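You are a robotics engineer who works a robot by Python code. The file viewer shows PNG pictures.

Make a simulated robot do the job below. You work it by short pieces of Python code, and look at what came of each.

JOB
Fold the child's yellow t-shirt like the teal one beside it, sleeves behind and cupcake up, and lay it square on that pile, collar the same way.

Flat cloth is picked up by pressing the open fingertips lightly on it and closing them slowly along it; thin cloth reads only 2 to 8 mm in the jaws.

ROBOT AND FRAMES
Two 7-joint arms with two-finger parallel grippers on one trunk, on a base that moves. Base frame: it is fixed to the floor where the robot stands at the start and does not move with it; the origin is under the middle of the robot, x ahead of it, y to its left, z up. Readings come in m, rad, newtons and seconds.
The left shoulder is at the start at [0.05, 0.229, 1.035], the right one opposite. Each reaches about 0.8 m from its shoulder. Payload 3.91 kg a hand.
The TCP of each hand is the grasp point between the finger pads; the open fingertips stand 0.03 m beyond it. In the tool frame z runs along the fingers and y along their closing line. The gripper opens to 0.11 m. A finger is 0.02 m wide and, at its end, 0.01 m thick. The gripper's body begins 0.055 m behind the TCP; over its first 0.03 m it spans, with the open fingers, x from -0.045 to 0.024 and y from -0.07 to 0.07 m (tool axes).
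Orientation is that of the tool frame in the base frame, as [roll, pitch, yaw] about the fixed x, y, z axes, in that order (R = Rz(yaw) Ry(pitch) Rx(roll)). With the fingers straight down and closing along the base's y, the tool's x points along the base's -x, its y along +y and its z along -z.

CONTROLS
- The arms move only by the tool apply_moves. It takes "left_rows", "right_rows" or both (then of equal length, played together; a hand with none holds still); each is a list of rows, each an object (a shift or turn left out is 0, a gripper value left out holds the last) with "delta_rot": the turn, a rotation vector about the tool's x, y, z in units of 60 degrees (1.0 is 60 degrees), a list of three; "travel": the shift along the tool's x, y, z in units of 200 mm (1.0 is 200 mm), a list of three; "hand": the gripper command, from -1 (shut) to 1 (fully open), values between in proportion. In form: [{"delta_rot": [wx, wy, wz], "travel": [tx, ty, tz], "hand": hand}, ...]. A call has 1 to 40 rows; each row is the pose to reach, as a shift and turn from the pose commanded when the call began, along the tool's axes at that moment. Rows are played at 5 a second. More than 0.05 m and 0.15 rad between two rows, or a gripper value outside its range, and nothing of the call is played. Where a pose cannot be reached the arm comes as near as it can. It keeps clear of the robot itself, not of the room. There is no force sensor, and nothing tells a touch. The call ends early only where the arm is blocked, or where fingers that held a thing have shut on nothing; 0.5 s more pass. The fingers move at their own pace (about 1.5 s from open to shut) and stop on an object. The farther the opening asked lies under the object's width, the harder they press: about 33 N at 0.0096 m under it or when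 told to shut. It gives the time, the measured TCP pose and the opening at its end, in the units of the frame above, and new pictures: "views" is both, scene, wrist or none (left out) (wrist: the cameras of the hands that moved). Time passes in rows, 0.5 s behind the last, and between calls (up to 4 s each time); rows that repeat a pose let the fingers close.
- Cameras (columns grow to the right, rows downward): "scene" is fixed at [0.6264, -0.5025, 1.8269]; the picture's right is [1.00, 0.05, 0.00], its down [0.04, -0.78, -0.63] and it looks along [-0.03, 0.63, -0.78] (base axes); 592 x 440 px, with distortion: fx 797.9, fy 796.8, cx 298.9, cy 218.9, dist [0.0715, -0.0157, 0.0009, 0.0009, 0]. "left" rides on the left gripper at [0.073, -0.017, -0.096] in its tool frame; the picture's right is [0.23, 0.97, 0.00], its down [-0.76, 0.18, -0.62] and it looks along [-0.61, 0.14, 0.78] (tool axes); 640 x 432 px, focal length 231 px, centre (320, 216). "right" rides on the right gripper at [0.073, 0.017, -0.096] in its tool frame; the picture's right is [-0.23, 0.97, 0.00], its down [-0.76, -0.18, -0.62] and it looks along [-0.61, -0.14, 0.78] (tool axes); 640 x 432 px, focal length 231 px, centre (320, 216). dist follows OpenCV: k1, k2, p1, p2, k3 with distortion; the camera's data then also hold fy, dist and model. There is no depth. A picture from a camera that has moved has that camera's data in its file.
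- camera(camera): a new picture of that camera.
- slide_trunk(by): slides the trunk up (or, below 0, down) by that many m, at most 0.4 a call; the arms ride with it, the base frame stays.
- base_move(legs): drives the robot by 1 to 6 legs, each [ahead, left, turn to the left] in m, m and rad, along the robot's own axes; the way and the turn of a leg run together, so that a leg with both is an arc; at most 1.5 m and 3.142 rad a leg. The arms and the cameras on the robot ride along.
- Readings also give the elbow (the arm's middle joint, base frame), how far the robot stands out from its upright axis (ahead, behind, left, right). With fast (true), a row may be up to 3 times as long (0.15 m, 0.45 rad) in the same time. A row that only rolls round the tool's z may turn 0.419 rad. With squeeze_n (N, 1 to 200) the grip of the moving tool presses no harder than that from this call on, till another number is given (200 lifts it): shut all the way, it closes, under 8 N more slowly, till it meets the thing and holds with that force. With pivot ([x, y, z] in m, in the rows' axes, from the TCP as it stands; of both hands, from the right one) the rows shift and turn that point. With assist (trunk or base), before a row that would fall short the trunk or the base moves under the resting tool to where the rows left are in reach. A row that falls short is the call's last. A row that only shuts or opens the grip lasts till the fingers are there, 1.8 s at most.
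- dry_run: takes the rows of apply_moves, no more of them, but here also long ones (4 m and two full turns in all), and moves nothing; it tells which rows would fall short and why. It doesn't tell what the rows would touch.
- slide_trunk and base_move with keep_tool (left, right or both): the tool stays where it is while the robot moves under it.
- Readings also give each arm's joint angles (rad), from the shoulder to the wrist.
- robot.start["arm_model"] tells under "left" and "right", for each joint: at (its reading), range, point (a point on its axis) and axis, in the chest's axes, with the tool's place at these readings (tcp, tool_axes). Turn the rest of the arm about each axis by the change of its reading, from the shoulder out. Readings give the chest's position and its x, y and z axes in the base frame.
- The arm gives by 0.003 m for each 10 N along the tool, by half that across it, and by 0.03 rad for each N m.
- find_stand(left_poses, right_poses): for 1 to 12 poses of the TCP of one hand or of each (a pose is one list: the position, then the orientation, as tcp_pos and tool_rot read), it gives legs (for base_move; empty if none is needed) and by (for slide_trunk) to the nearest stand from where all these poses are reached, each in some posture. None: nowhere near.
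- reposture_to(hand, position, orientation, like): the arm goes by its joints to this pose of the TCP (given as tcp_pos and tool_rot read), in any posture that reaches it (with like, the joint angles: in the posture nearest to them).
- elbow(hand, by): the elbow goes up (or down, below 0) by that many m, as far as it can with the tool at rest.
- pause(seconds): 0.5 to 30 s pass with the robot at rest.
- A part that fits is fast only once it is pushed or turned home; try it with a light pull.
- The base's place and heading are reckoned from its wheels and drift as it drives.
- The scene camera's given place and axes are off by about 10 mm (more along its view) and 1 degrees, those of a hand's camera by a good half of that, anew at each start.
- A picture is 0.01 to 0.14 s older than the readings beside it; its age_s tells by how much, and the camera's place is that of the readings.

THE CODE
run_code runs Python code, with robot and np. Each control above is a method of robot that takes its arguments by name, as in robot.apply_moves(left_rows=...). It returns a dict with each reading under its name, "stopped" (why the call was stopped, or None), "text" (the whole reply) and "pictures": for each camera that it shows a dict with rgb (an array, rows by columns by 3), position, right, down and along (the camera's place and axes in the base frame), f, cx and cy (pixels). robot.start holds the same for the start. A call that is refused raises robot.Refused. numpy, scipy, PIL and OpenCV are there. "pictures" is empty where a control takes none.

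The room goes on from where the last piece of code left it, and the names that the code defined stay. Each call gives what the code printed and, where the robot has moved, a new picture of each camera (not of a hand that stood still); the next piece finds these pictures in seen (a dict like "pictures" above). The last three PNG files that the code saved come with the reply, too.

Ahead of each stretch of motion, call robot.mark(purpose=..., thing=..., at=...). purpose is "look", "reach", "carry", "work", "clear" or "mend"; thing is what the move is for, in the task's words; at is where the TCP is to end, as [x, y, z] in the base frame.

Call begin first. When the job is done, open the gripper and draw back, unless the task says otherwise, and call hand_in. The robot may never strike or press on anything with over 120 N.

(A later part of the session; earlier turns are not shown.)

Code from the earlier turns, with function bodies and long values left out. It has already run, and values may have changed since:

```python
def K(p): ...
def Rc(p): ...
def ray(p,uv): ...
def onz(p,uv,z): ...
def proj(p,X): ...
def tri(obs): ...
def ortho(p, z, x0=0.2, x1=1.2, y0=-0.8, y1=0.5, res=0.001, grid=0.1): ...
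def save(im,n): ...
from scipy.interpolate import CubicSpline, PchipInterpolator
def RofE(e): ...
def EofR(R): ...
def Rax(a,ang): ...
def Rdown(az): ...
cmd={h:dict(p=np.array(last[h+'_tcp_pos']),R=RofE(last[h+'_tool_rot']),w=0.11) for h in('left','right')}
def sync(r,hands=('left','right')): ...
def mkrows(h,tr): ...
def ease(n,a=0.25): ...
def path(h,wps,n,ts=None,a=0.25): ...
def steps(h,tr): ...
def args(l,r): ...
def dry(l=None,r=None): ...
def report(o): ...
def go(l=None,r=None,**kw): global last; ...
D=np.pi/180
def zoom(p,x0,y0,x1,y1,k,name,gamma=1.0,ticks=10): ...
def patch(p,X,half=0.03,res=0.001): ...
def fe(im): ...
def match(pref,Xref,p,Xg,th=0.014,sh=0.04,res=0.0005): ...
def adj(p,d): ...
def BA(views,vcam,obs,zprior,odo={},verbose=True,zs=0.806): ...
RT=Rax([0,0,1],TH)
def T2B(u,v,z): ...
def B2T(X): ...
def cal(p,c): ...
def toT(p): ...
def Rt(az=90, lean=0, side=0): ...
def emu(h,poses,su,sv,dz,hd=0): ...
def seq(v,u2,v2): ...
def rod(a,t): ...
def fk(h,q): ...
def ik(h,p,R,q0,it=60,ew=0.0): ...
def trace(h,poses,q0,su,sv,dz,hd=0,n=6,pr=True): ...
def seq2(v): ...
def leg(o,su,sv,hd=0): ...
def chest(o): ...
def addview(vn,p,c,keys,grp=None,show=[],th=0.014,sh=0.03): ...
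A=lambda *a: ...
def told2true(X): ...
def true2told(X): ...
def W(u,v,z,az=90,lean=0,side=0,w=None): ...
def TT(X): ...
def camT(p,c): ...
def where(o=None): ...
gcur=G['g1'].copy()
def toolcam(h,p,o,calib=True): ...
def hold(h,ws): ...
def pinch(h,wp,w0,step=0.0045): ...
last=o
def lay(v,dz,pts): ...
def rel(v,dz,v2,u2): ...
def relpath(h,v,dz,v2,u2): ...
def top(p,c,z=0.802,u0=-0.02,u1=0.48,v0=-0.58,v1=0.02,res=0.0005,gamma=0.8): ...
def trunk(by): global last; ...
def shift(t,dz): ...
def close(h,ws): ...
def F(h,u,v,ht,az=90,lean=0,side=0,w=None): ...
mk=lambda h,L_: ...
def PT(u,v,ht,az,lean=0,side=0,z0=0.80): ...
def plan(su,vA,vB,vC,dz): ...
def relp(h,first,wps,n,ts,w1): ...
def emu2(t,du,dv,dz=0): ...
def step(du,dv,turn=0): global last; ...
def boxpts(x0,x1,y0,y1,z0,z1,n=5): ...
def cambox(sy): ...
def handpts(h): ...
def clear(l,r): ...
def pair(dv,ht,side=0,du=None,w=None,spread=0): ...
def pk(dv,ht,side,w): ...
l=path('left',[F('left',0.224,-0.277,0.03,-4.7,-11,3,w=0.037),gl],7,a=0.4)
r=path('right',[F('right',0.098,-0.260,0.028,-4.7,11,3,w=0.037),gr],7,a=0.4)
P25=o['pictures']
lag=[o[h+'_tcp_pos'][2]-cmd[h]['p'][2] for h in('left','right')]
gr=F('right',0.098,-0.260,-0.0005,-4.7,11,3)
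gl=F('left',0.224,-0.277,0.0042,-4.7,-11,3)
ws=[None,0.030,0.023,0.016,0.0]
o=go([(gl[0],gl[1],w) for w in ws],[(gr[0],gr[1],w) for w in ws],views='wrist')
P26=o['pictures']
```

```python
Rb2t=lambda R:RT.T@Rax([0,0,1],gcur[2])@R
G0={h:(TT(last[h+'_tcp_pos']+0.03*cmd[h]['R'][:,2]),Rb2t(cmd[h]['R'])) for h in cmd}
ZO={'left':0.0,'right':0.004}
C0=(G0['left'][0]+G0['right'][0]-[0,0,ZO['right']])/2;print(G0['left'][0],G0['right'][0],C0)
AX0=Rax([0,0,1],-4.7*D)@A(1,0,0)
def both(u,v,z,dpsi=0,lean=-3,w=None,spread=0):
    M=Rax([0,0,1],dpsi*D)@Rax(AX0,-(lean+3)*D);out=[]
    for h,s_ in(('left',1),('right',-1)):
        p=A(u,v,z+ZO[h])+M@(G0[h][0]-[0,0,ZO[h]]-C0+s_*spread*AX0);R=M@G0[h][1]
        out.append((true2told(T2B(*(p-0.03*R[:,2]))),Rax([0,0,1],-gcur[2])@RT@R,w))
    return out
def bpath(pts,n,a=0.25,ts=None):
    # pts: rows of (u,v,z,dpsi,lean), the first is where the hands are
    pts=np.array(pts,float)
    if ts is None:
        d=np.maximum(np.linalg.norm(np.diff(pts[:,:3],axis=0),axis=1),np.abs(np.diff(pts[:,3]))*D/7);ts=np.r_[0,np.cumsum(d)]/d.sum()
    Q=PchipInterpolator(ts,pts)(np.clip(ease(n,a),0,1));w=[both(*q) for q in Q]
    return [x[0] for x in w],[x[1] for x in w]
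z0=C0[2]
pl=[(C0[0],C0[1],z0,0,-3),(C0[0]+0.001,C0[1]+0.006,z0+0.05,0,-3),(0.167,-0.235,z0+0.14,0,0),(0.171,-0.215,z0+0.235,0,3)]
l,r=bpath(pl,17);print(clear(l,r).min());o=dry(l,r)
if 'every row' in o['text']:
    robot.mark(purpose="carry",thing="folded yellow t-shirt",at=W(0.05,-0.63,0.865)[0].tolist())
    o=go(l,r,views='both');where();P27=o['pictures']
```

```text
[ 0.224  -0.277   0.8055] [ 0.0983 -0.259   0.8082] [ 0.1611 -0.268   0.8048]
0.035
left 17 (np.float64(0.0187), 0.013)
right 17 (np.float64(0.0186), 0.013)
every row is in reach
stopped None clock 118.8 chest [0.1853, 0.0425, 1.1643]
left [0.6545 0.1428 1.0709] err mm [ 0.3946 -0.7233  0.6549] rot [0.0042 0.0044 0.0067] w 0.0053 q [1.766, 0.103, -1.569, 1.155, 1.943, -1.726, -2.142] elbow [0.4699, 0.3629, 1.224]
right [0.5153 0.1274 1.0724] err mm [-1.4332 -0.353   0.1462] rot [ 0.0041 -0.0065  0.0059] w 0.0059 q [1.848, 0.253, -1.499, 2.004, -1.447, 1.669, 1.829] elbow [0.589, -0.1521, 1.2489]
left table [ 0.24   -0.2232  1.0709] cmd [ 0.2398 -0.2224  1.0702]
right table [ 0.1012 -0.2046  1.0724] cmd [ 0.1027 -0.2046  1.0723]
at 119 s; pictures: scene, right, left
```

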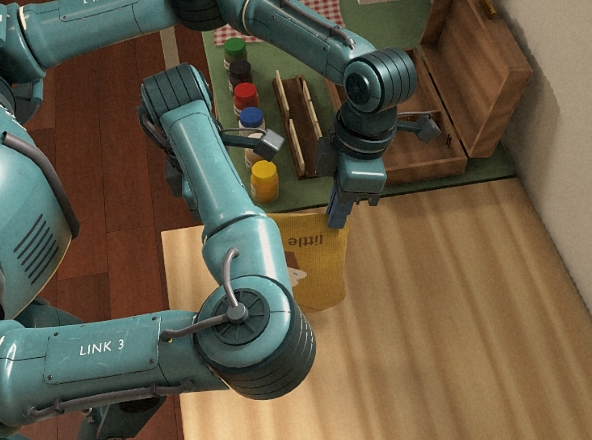

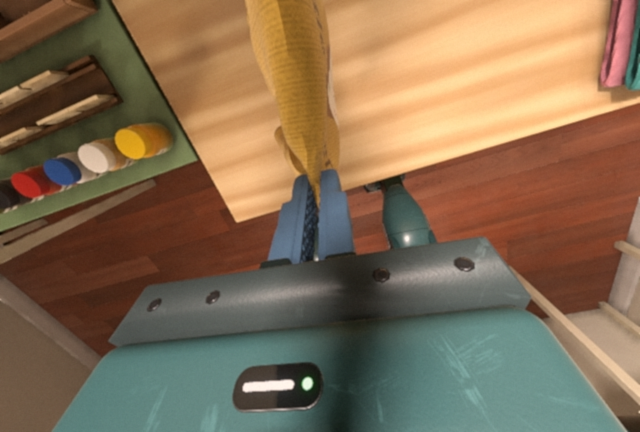

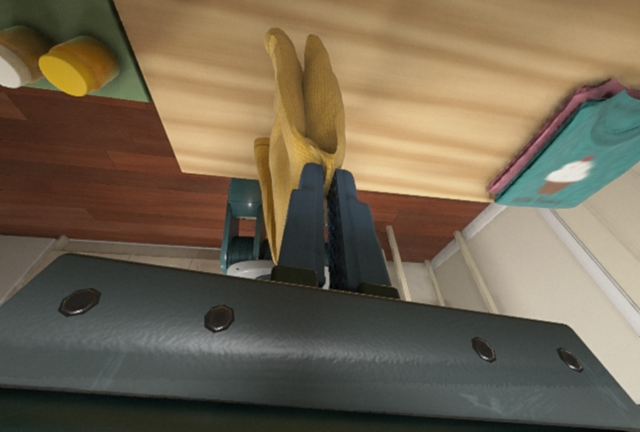

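```python
pt=[pl[-1],(0.20,-0.21,z0+0.26,35,8),(0.25,-0.205,z0+0.272,70,14),(0.30,-0.205,z0+0.277,99,20)]
l,r=bpath(pt,20,a=0.3);print(clear(l,r).min());o=dry(l,r)
su,sv=TT(last['chest position'])[:2]
ZP=0.832
ld=[(0.275,-0.67,ZP+0.245,99,25),(0.268,-0.67,ZP+0.21,99,28),(0.17,-0.68,ZP+0.12,99,38),(0.062,-0.69,ZP+0.02,99,48),(0.025,-0.69,ZP+0.04,99,48),(0.02,-0.69,ZP+0.10,99,35)]
w=[both(*q) for q in ld]
for cu,cv in[(-0.36,-0.68),(-0.39,-0.68)]:
    o2=robot.dry_run(**args([l[9],l[-1]]+emu2([x[0] for x in w],cu-su,cv-sv),[r[9],r[-1]]+emu2([x[1] for x in w],cu-su,cv-sv)));print(cu,o2['text'])
if 'every row' in o['text']:
    o=go(l,r,views='both');where();P28=o['pictures']
```

```text
0.035
left 20 (np.float64(0.0108), 0.121)
right 20 (np.float64(0.018), 0.121)
every row is in reach
-0.36 right hand would fall short: row 6, 7 (row 6: joint 5 at its end (1 is at the shoulder); short by 0.025 m and 0.035 rad; another posture of the arm reaches the last pose; with assist the robot looks for a place from which the rows are in reach)
-0.39 right hand would fall short: row 6, 7 (row 6: joint 5 at its end (1 is at the shoulder); short by 0.016 m and 0.017 rad; another posture of the arm reaches the last pose; with assist the robot looks for a place from which the rows are in reach)
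stopped None clock 124.0 chest [0.1853, 0.0425, 1.1638]
left [0.6796 0.2376 1.1124] err mm [-0.1757 -0.7251  0.9839] rot [0.0038 0.0058 0.0021] w 0.0042 q [1.967, 0.499, -1.709, 1.635, 1.656, -1.293, -0.384] elbow [0.398, 0.468, 1.2698]
right [0.716  0.1061 1.1131] err mm [-1.6646  0.7176  1.4914] rot [ 0.0011 -0.0033  0.004 ] w 0.0057 q [1.733, 0.501, -1.395, 1.59, -1.609, 1.487, -0.572] elbow [0.591, -0.227, 1.213]
left table [ 0.2872 -0.1372  1.1124] cmd [ 0.2876 -0.1366  1.1114]
right table [ 0.2909 -0.2736  1.1131] cmd [ 0.2923 -0.2747  1.1116]
at 124 s; pictures: scene, right, left
```

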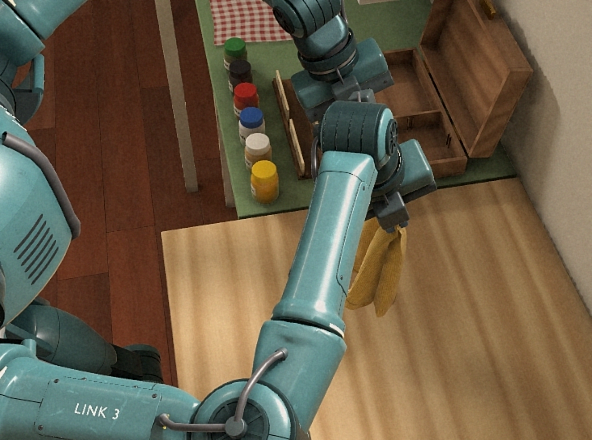

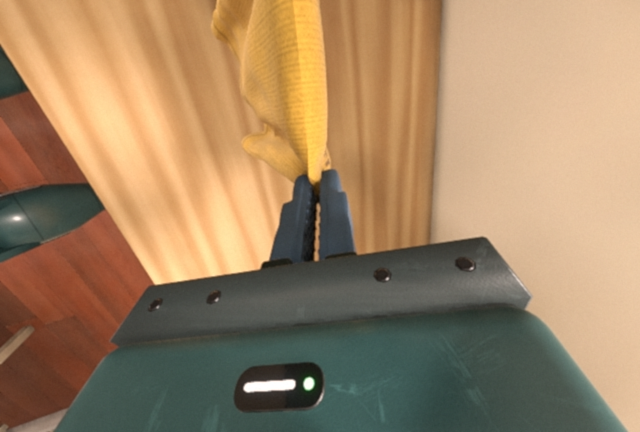

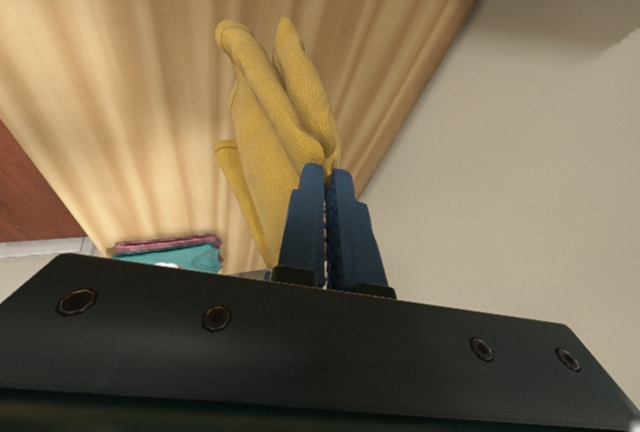

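```python
print(last['clock'],last['left_gripper_width'],last['right_gripper_width']);where()
zoom(P28['left'],190,0,420,280,4,'b.png',0.6);zoom(P28['right'],190,0,420,260,4,'c.png',0.9);zoom(P28['scene'],330,190,440,330,6,'a.png',0.7)
su,sv=TT(last['chest position'])[:2]
def ldown(ln): return [(0.275,-0.67,ZP+0.245,99,22),(0.268,-0.67,ZP+0.21,99,24),(0.22,-0.675,ZP+0.165,99,24+(ln-24)*0.25),(0.17,-0.68,ZP+0.12,99,24+(ln-24)*0.5),(0.115,-0.685,ZP+0.07,99,24+(ln-24)*0.75),(0.062,-0.69,ZP+0.02,99,ln),(0.03,-0.69,ZP+0.04,99,ln),(0.025,-0.69,ZP+0.10,99,ln-12)]
for cu,cv,ln,dz in[(-0.36,-0.68,40,0),(-0.36,-0.62,40,0),(-0.40,-0.62,45,0),(-0.40,-0.68,40,0),(-0.40,-0.66,45,-0.06),(-0.33,-0.64,32,0)]:
    w=[both(*q) for q in ldown(ln)]
    o2=robot.dry_run(**args(emu2([x[0] for x in w],cu-su,cv-sv,dz),emu2([x[1] for x in w],cu-su,cv-sv,dz)));print(cu,cv,ln,dz,o2['text'][:200])
```

```text
124.0 0.0042 0.0057
left table [ 0.2872 -0.1372  1.1124] cmd [ 0.2876 -0.1366  1.1114]
right table [ 0.2909 -0.2736  1.1131] cmd [ 0.2923 -0.2747  1.1116]
-0.36 -0.68 40 0 every row is in reach
-0.36 -0.62 40 0 every row is in reach
-0.4 -0.62 45 0 every row is in reach
-0.4 -0.68 40 0 every row is in reach
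-0.4 -0.66 45 -0.06 every row is in reach
-0.33 -0.64 32 0 every row is in reach
at 125 s; pictures: scene, b.png, c.png, a.png
```

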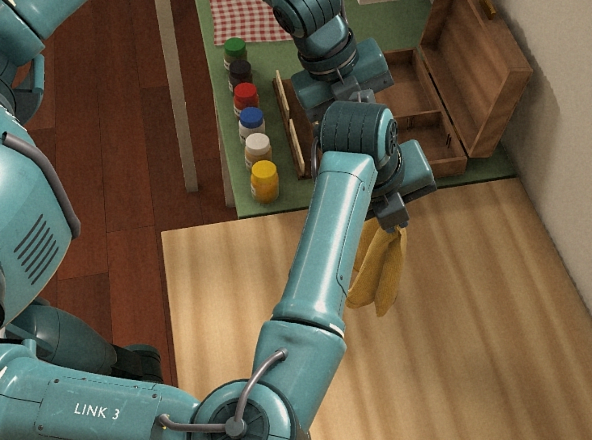

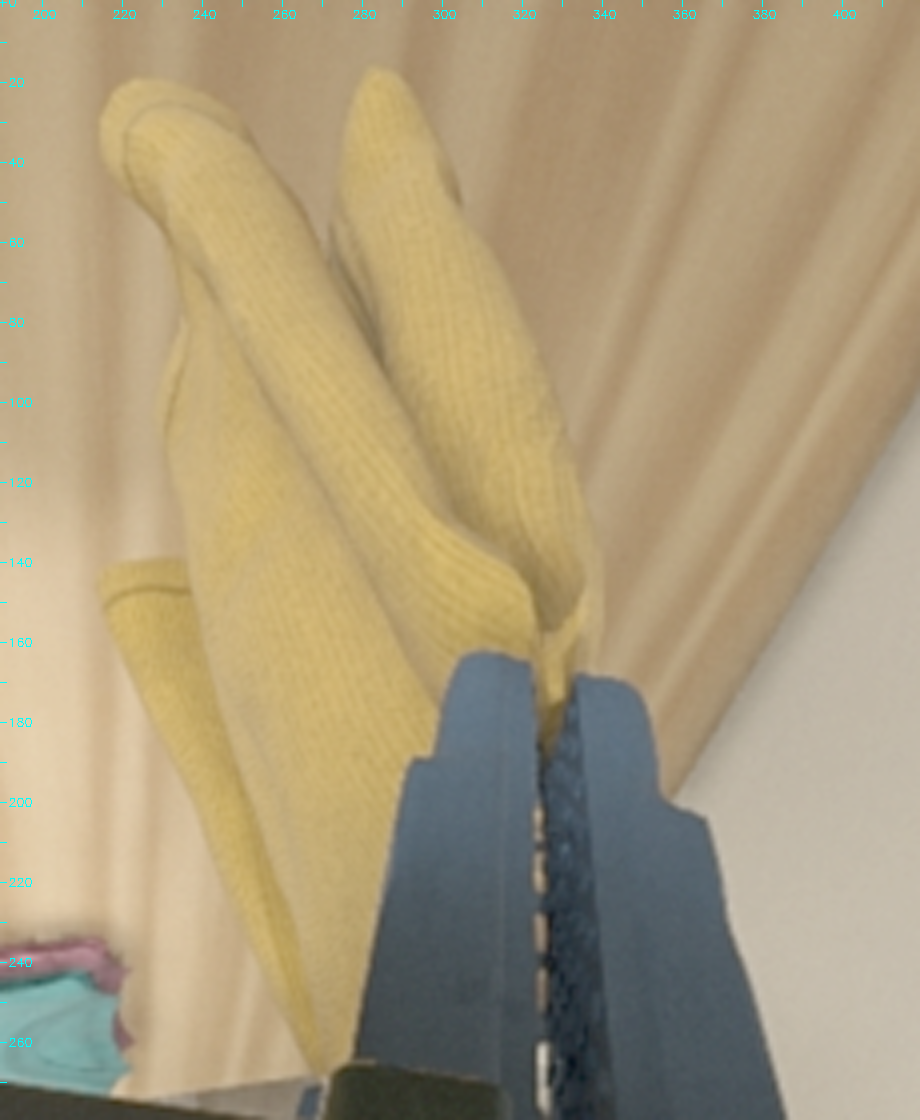

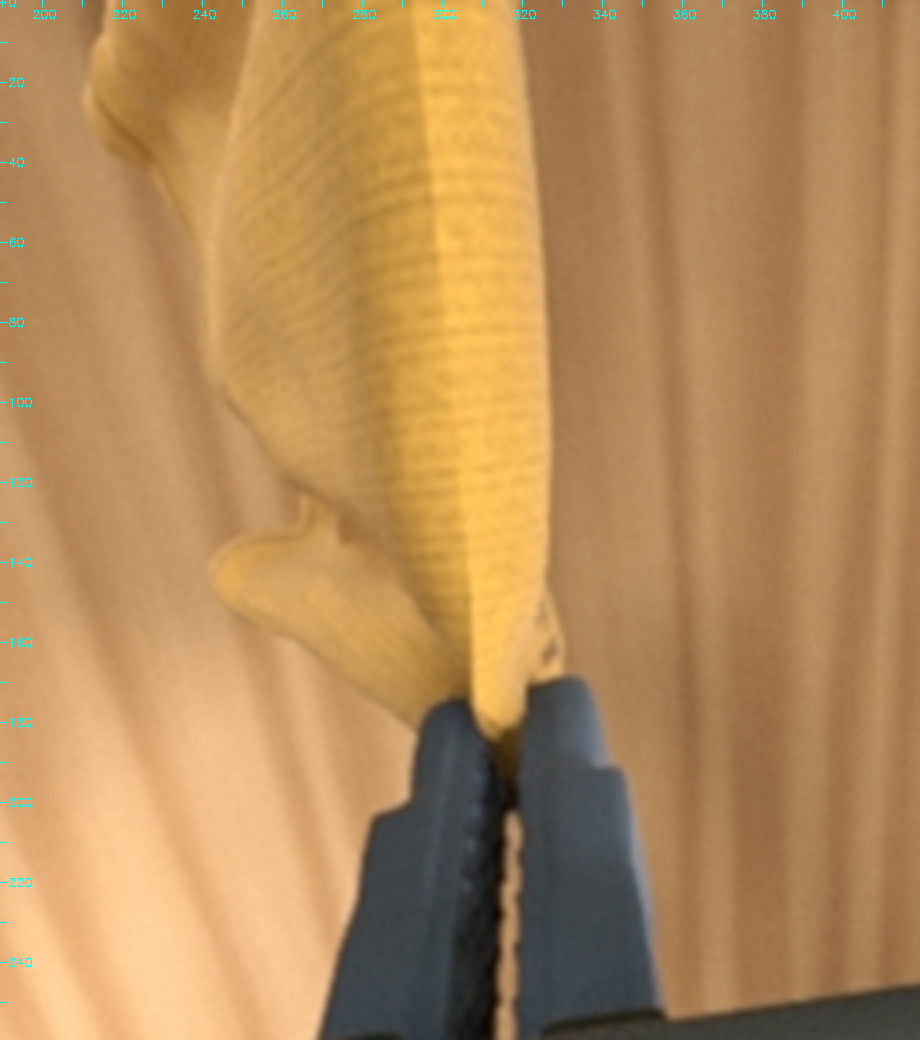

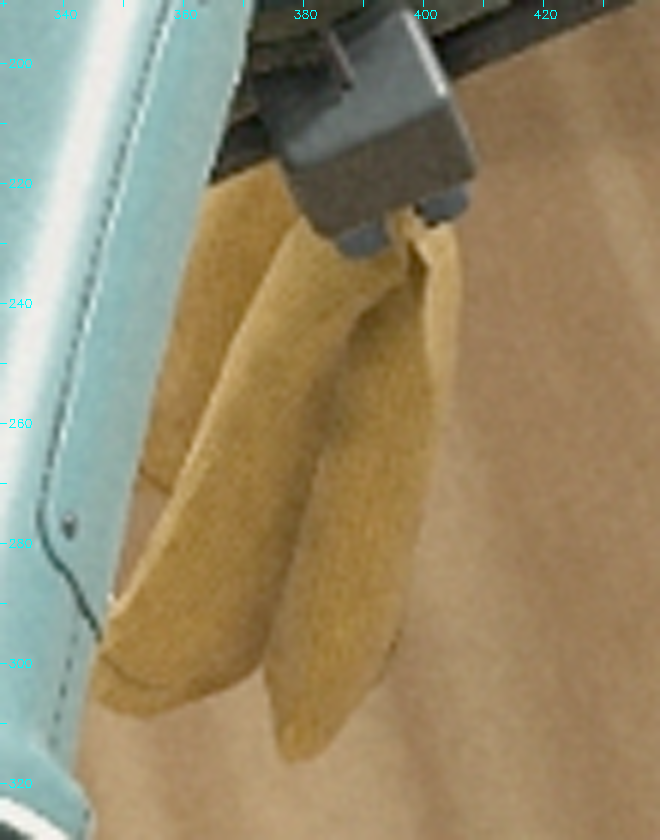

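```python
Lc,Rc2,Sc=camT(P28['left'],'left'),camT(P28['right'],'right'),camT(P28['scene'],'scene')
print('hem right corner',*tri([(Lc,(214,142)),(Rc2,(243,143)),(Sc,(344,303))]))
print('hem left corner',*tri([(Lc,(216,28)),(Rc2,(211,24))]))
for h in cmd: print(h,'tip',TT(cmd[h]['p']+0.03*cmd[h]['R'][:,2]))
robot.mark(purpose="carry",thing="folded yellow t-shirt",at=W(0.04,-0.62,0.875)[0].tolist())
o=step(-0.375-su,-0.655-sv);where()
```

```text
hem right corner [ 0.2473 -0.2529  0.8948] [np.float64(0.0020954662824242878), np.float64(0.0018539605948521562), np.float64(0.0005068188077367063)]
hem left corner [ 0.251  -0.13    0.8993] [np.float64(0.0011088763916242003), np.float64(0.0011088763916241552)]
left tip [ 0.2985 -0.1416  1.0839]
right tip [ 0.3015 -0.2684  1.0838]
stopped None clock 130.0 chest [0.1615, -0.434, 1.1636]
left [ 0.6543 -0.235   1.112 ] err mm [ 0.0627 -1.1589  0.5839] rot [0.0037 0.0059 0.0013] w 0.0042 q [1.967, 0.499, -1.709, 1.635, 1.656, -1.293, -0.384] elbow [0.3708, -0.0071, 1.2699]
right [ 0.6916 -0.3658  1.1129] err mm [-1.692   0.6459  1.2914] rot [ 0.0017 -0.002   0.0014] w 0.0057 q [1.733, 0.501, -1.395, 1.59, -1.609, 1.487, -0.571] elbow [0.5701, -0.7001, 1.213]
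base [-0.3775 -0.6641  1.1636] yaw 0.008779900968080012
left table [ 0.1488 -0.5898  1.112 ] cmd [ 0.149  -0.5886  1.1114]
right table [ 0.1534 -0.7257  1.1129] cmd [ 0.1549 -0.7268  1.1116]
at 130 s; pictures: scene, right, left
```

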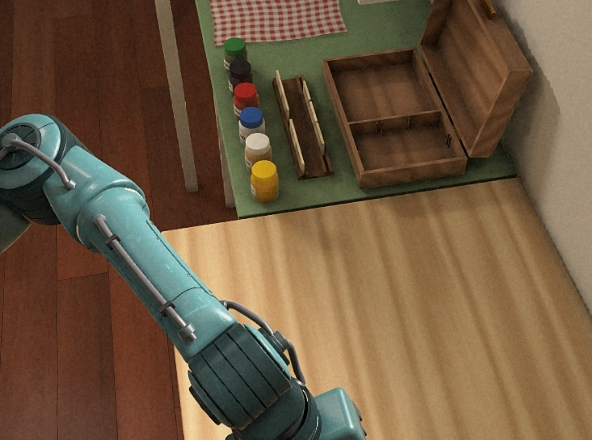

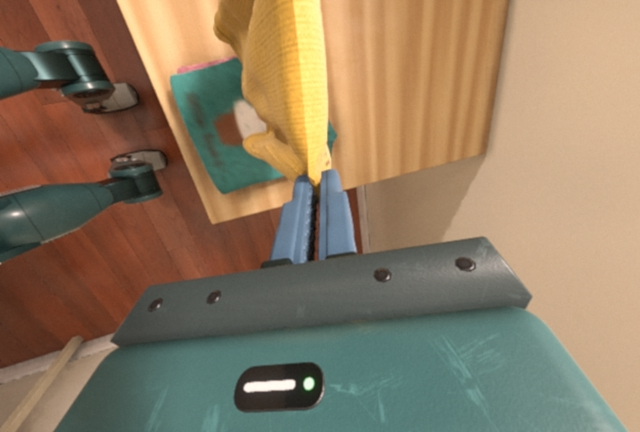

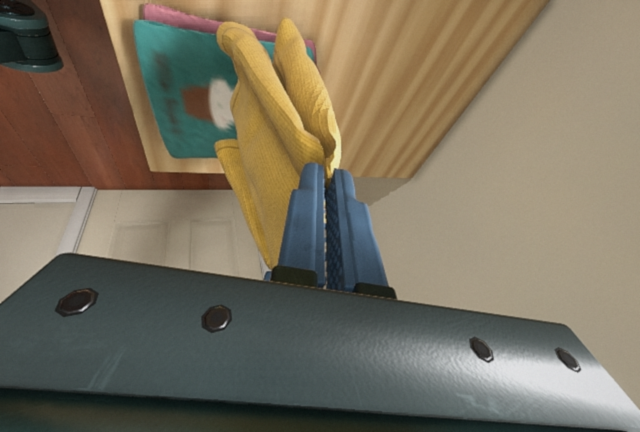

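```python
P29=dict(seen)
save(top(P29['right'],'right',0.834,-0.03,0.32,-0.86,-0.52,0.0004),'a.png')
save(top(P29['left'],'left',0.829,-0.03,0.32,-0.86,-0.52,0.0004),'b.png')
Lc,Rc2=camT(P29['left'],'left'),camT(P29['right'],'right')
print('NL',*tri([(Lc,(135,22)),(Rc2,(170,76))]));print('NR',*tri([(Lc,(172,156)),(Rc2,(222,192))]));print('table corner',*tri([(Lc,(151,171)),(Rc2,(212,223))]))
```

```text
NL [ 0.0401 -0.6129  0.8338] [np.float64(0.0019863513641928464), np.float64(0.0019863513641928494)]
NR [ 0.0521 -0.7779  0.8353] [np.float64(0.0026759140406278394), np.float64(0.00267591404062788)]
table corner [ 0.011  -0.8397  0.8008] [np.float64(0.0022654284105208615), np.float64(0.0022654284105208225)]
at 130 s; pictures: a.png, b.png
```

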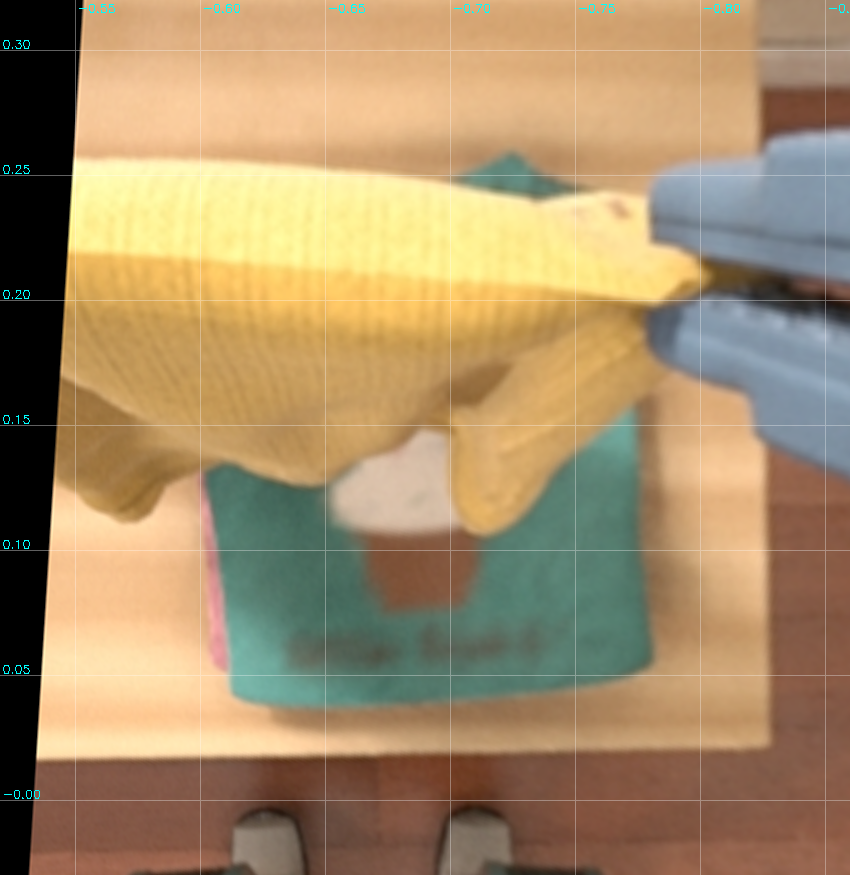

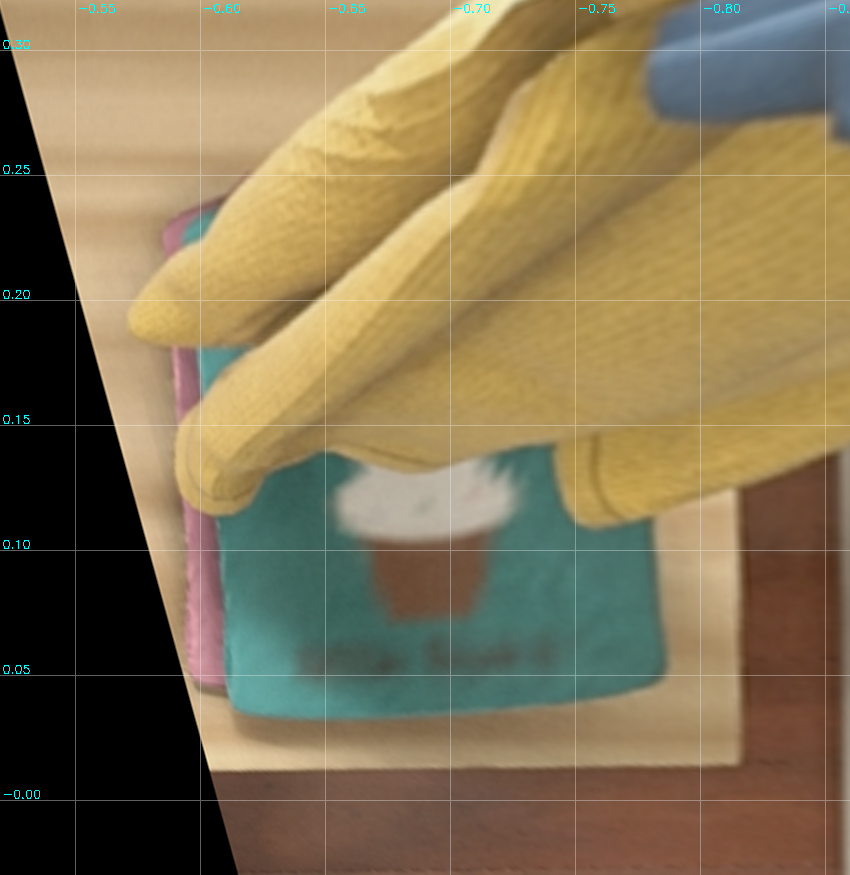

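```python
ZP=0.830
vax=lambda u:-0.695+0.0875*(u-0.04)
tips={h:TT(cmd[h]['p']+0.03*cmd[h]['R'][:,2]) for h in cmd};Cn=(tips['left']+tips['right']-[0,0,ZO['right']])/2;print(Cn)
PSI=104.5
st=(Cn[0],Cn[1],Cn[2],99.5,20);w=both(*st);print([np.round((w[i][0]-cmd[h]['p'])*1000,1) for i,h in enumerate(('left','right'))])
Q=lambda u,ht,ln:(u,vax(u),ZP+ht,PSI,ln)
pa=[st,(0.25,-0.668,ZP+0.247,102.5,21),Q(0.312,0.222,22)]
pb=[pa[-1],Q(0.305,0.196,23),Q(0.27,0.187,25),Q(0.235,0.178,27),Q(0.19,0.148,30)]
pc=[pb[-1],Q(0.13,0.092,35),Q(0.085,0.045,39),Q(0.058,0.02,41)]
l,r=bpath(pa,14,a=0.35);l2,r2=bpath(pb,14);l3,r3=bpath(pc,12)
print(clear(l+l2+l3,r+r2+r3).min());o=dry(l+l2+l3,r+r2+r3)
if 'every row' in o['text']:
    o=go(l,r,views='wrist');where();P30=o['pictures']
    save(top(P30['right'],'right',0.834,-0.03,0.40,-0.86,-0.52,0.0005),'a.png')
    save(top(P30['left'],'left',0.829,-0.03,0.40,-0.86,-0.52,0.0005),'b.png')
```

```text
[ 0.162  -0.657   1.0818]
[array([0., 0., 0.]), array([-0., -0.,  0.])]
0.034
left 40 (np.float64(0.0205), 0.022)
right 40 (np.float64(0.0205), 0.022)
every row is in reach
stopped None clock 134.4 chest [0.1615, -0.434, 1.1638]
left [ 0.797  -0.2158  1.0813] err mm [ 0.1014 -1.1188 -0.0033] rot [ 0.0042  0.0048 -0.0022] w 0.0042 q [1.794, 0.14, -1.712, 0.852, 1.634, -1.232, -0.728] elbow [0.4381, -0.0999, 1.2301]
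right [ 0.8456 -0.3423  1.0831] err mm [-1.8799  1.0254  1.7988] rot [ 0.002  -0.0036 -0.0023] w 0.0057 q [1.674, 0.159, -1.395, 0.672, -1.607, 1.36, -1.248] elbow [0.573, -0.593, 1.1988]
left table [ 0.2919 -0.6055  1.0813] cmd [ 0.2921 -0.6044  1.0813]
right table [ 0.3086 -0.74    1.0831] cmd [ 0.3101 -0.7415  1.0813]
at 134 s; pictures: scene, right, left, a.png, b.png
```

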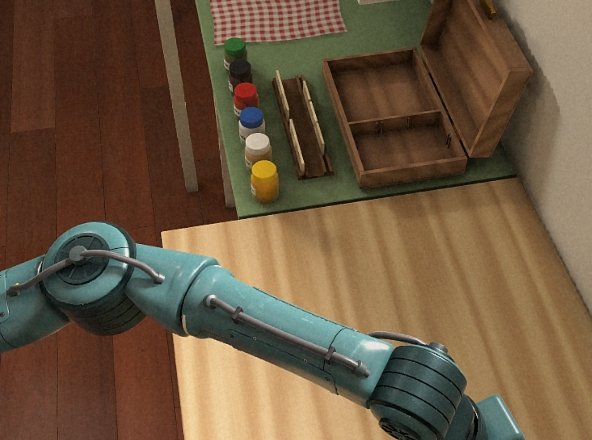

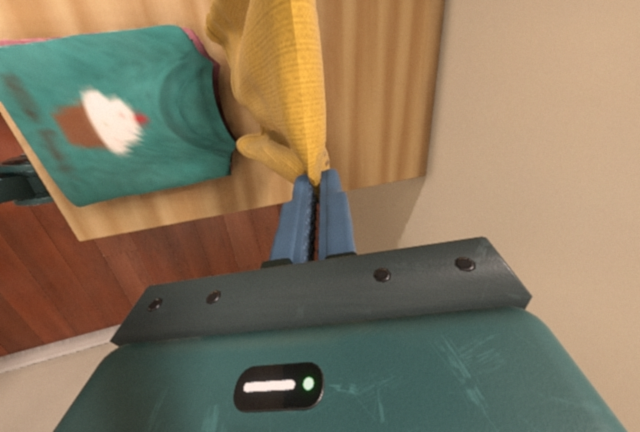

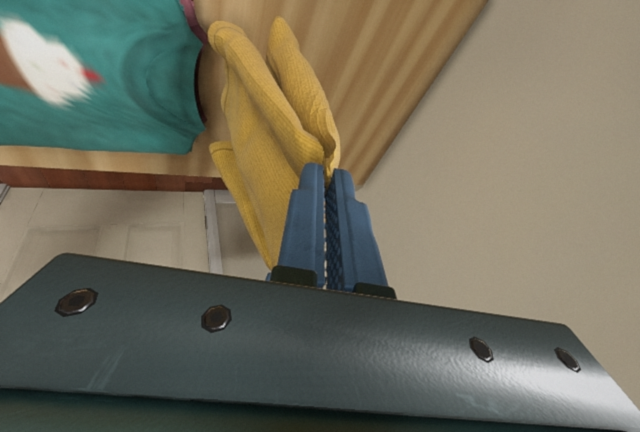

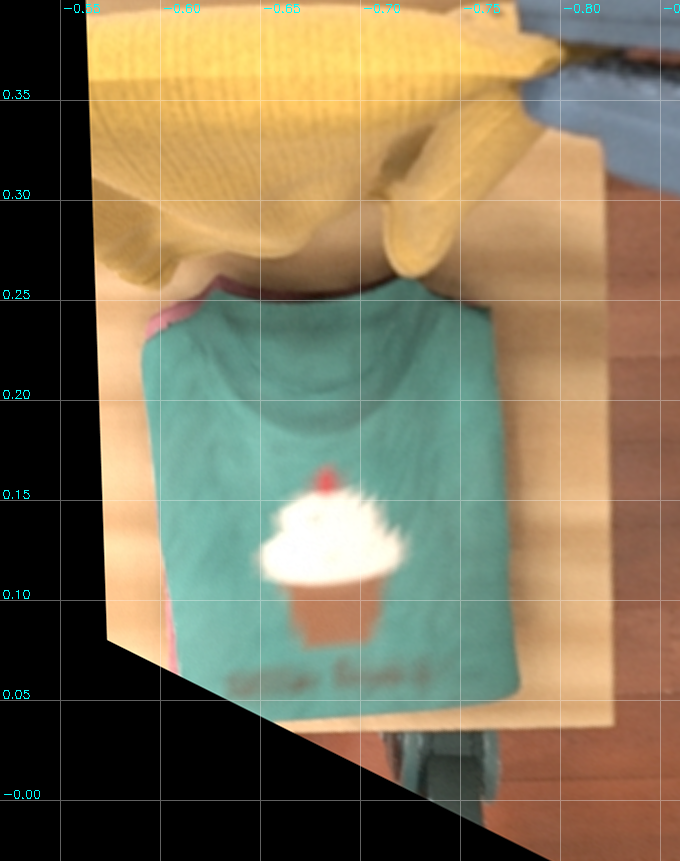

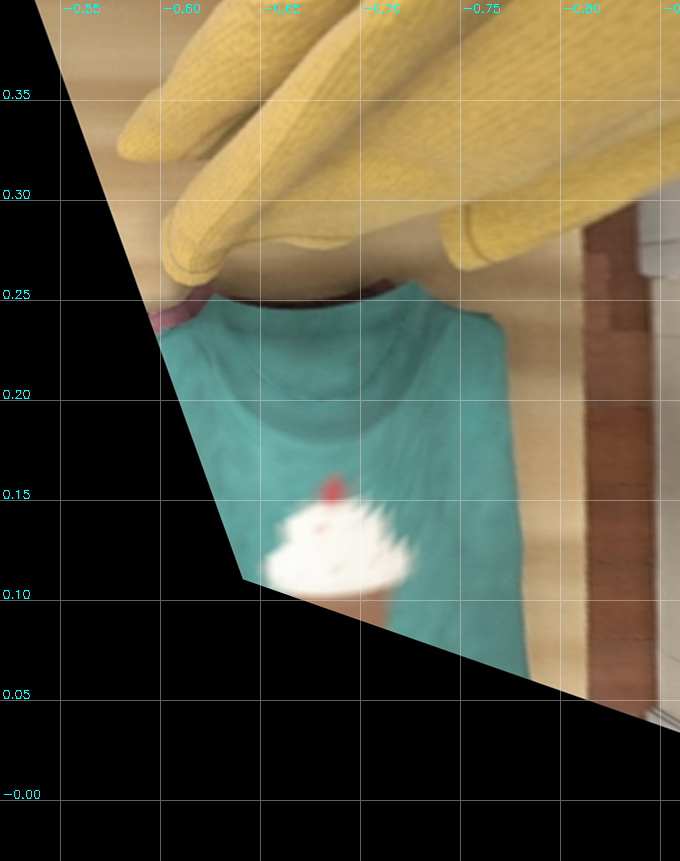

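```python
Lc,Rc2=camT(P30['left'],'left'),camT(P30['right'],'right')
print('hemR',*tri([(Lc,(210,143)),(Rc2,(237,141))]));print('hemL',*tri([(Lc,(209,28)),(Rc2,(207,22))]))
def raise_r(t,d0,d1):
    n=len(t);return [(p+[0,0,d0+(d1-d0)*min(1,(i+1)/4)],R,w) for i,(p,R,w) in enumerate(t)]
Q=lambda u,ht,ln,dv=0:(u,vax(u)+dv,ZP+ht,PSI,ln)
pb=[pa[-1],Q(0.305,0.195,23,-0.005),Q(0.27,0.186,25,-0.005),Q(0.235,0.177,27,-0.004),Q(0.19,0.147,30,-0.003)]
l,r=bpath(pb,15);r=raise_r(r,0,0.004)
o=go(l,r,views='wrist');where();P31=o['pictures']
save(top(P31['right'],'right',0.84,-0.03,0.36,-0.86,-0.52,0.0005),'a.png')
save(top(P31['left'],'left',0.835,-0.03,0.36,-0.86,-0.52,0.0005),'b.png')
```

```text
hemR [ 0.2643 -0.7174  0.873 ] [np.float64(0.001845414105369667), np.float64(0.0018454141053696987)]
hemL [ 0.2583 -0.5995  0.8735] [np.float64(0.003057412241329799), np.float64(0.0030574122413298014)]
stopped None clock 139.2 chest [0.1615, -0.4339, 1.1632]
left [ 0.6778 -0.2605  1.0051] err mm [-0.3322 -1.532   0.2347] rot [ 0.0005  0.0058 -0.001 ] w 0.0041 q [1.843, 0.389, -1.902, 1.716, 1.241, -1.08, -0.003] elbow [0.4018, -0.0309, 1.2359]
right [ 0.7277 -0.3871  1.01  ] err mm [-1.5723  0.2663  1.8641] rot [-0.0006  0.0019  0.0011] w 0.0057 q [1.524, 0.639, -1.477, 1.695, -1.88, 1.182, -0.679] elbow [0.5631, -0.7401, 1.1531]
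left table [ 0.1654 -0.6202  1.0051] cmd [ 0.1661 -0.6188  1.0049]
right table [ 0.1833 -0.7551  1.01  ] cmd [ 0.1848 -0.7557  1.0081]
at 139 s; pictures: scene, right, left, a.png, b.png
```

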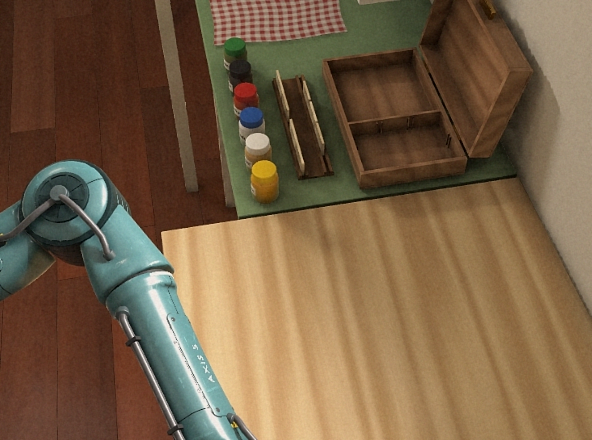

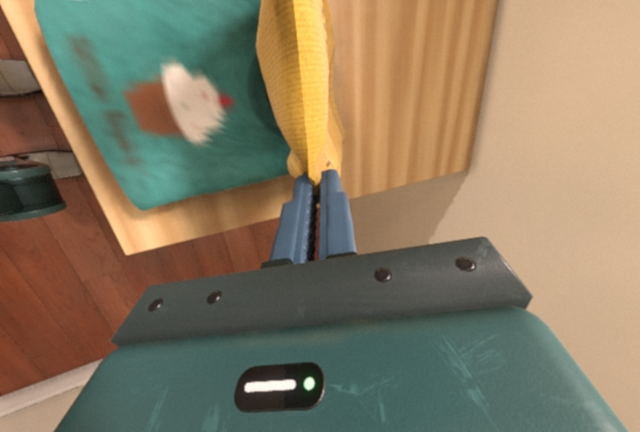

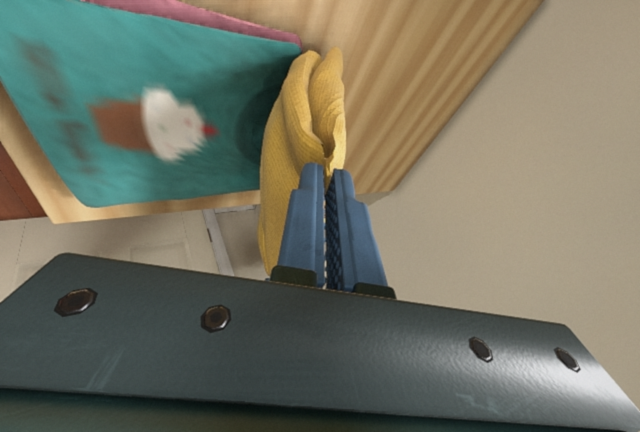

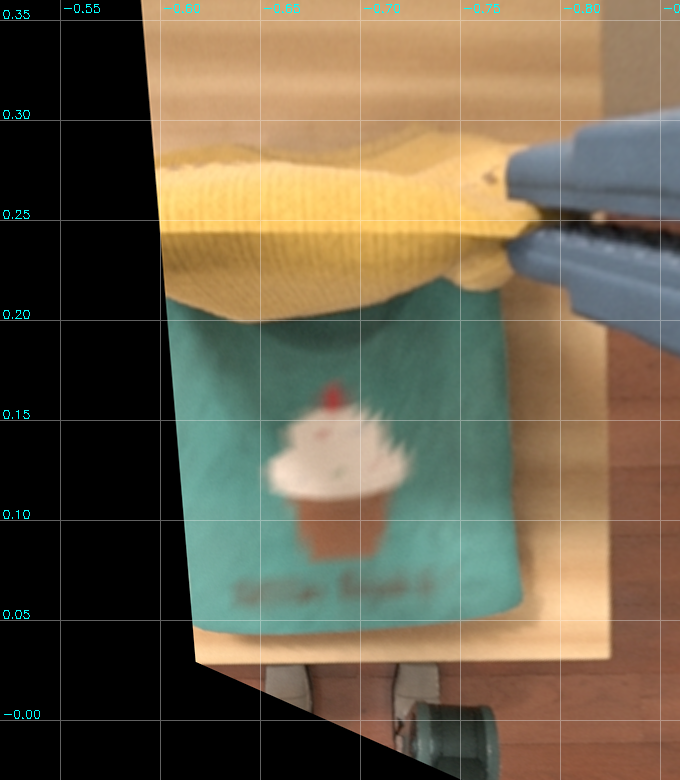

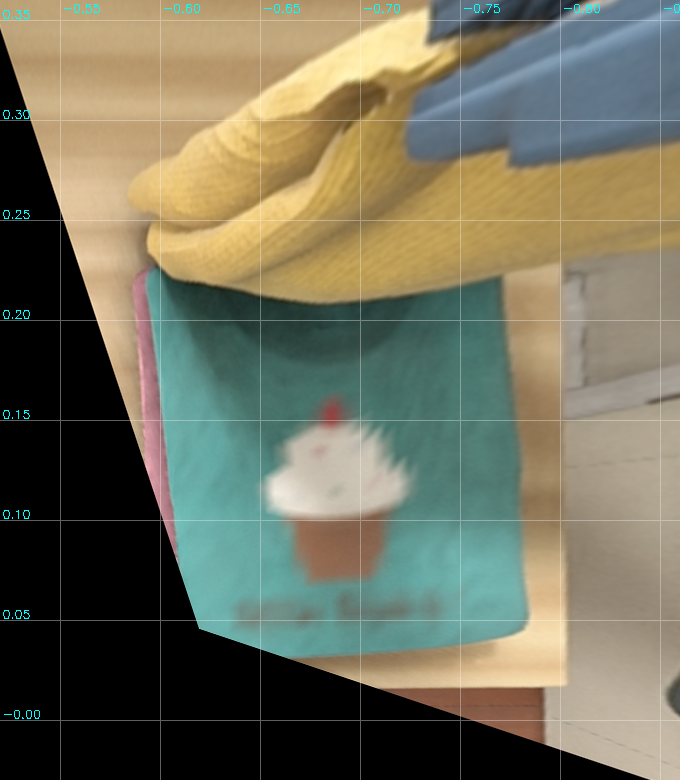

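```python
pc=[pb[-1],Q(0.135,0.094,35,-0.002),Q(0.09,0.048,39,-0.001),Q(0.060,0.024,41,-0.001)]
l,r=bpath(pc,14);r=raise_r(r,0.004,0.003)
o=dry(l,r)
if 'every row' in o['text']:
    o=go(l,r,views='wrist');where();P32=o['pictures']
    save(top(P32['right'],'right',0.855,-0.03,0.33,-0.86,-0.52,0.0005),'a.png')
    save(top(P32['left'],'left',0.85,-0.03,0.33,-0.86,-0.52,0.0005),'b.png')
```

```text
left 14 (np.float64(0.0171), 0.019)
right 14 (np.float64(0.0171), 0.019)
every row is in reach
stopped None clock 142.5 chest [0.1617, -0.4337, 1.1628]
left [ 0.5484 -0.3026  0.88  ] err mm [-1.1641 -1.1498  0.9899] rot [0.0037 0.0057 0.0056] w 0.0041 q [1.595, 0.286, -2.124, 2.143, 0.534, -1.377, 0.689] elbow [0.4261, -0.0539, 1.16]
right [ 0.6008 -0.4296  0.8816] err mm [-0.8126 -0.1511  1.1667] rot [ 0.0017 -0.0046 -0.0023] w 0.0056 q [1.161, 0.859, -1.656, 2.232, -2.704, 1.08, -0.159] elbow [0.5169, -0.8062, 1.0741]
left table [ 0.0297 -0.6299  0.88  ] cmd [ 0.0311 -0.629   0.879 ]
right table [ 0.0499 -0.7658  0.8816] cmd [ 0.0508 -0.7658  0.8804]
at 143 s; pictures: scene, right, left, a.png, b.png
```

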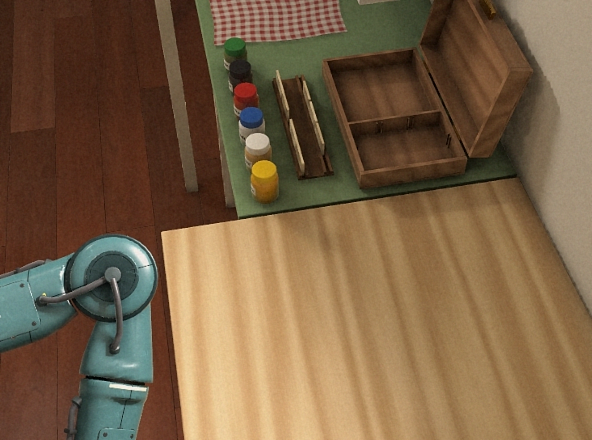

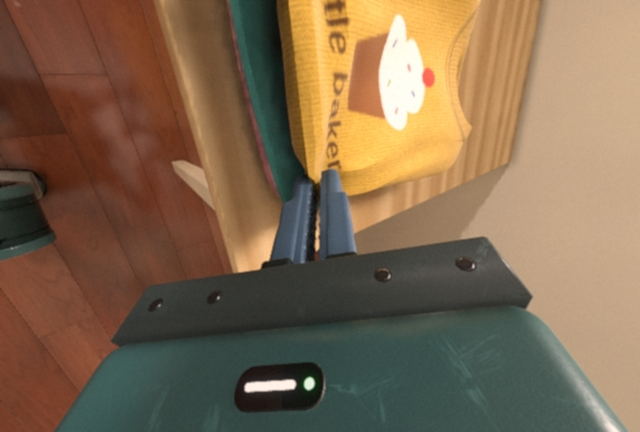

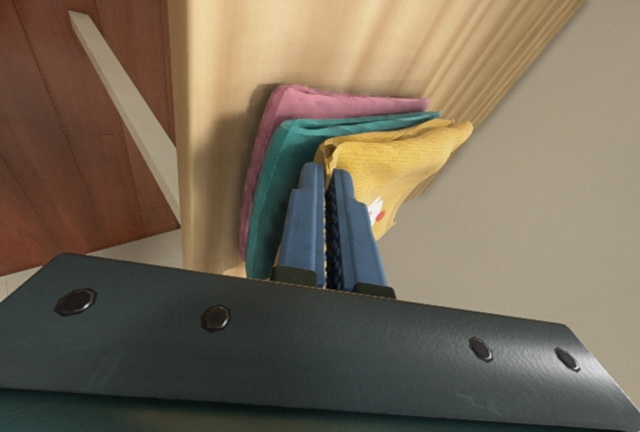

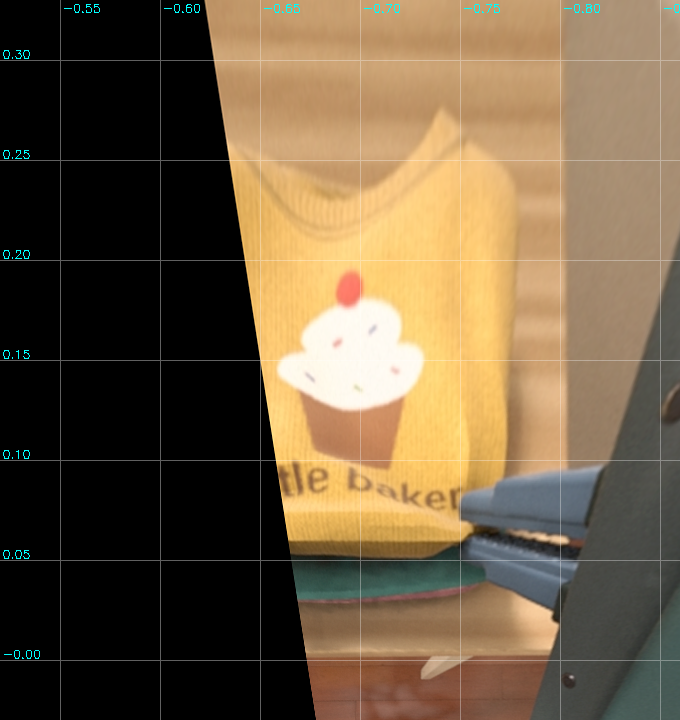

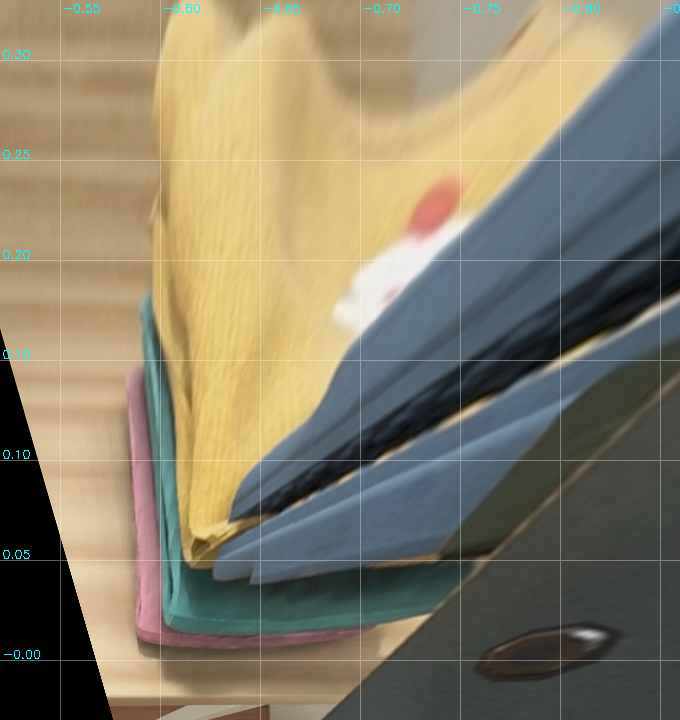

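```python
Lc,Rc2=camT(P32['left'],'left'),camT(P32['right'],'right');print(Lc['position'],Rc2['position'])
print('cherry',*tri([(Lc,(380,216)),(Rc2,(428.5,77))]))
zoom(P32['left'],230,70,490,290,4,'b.png',0.8);zoom(P32['right'],220,0,500,220,4,'c.png',1.2)
for z in(0.85,0.86,0.87): print(z,'collar R tip',onz(Rc2,(471,128),z+0.006),'shoulder R',onz(Rc2,(455,165),z+0.006),'shoulder L',onz(Lc,(472,124),z))
print('teal NL',onz(Lc,(284,122),0.829),'teal FL',onz(Lc,(440,113),0.826),'yellow NL',onz(Lc,(322,141),0.848),'teal NR',onz(Rc2,(284,201),0.834))
```

```text
[-0.0452 -0.5621  0.9257] [-0.0162 -0.7217  0.977 ]
cherry [ 0.1646 -0.6973  0.8675] [np.float64(0.00032980597884229966), np.float64(0.0003298059788423162)]
0.85 collar R tip [ 0.2722 -0.7409  0.856 ] shoulder R [ 0.2461 -0.7761  0.856 ] shoulder L [ 0.304  -0.5998  0.85  ]
0.86 collar R tip [ 0.2484 -0.7393  0.866 ] shoulder R [ 0.2244 -0.7716  0.866 ] shoulder L [ 0.2579 -0.5948  0.86  ]
0.87 collar R tip [ 0.2246 -0.7377  0.876 ] shoulder R [ 0.2027 -0.7671  0.876 ] shoulder L [ 0.2118 -0.5898  0.87  ]
teal NL [ 0.037  -0.6144  0.829 ] teal FL [ 0.2516 -0.6009  0.826 ] yellow NL [ 0.0499 -0.6146  0.848 ] teal NR [ 0.0507 -0.769   0.834 ]
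at 143 s; pictures: b.png, c.png
```

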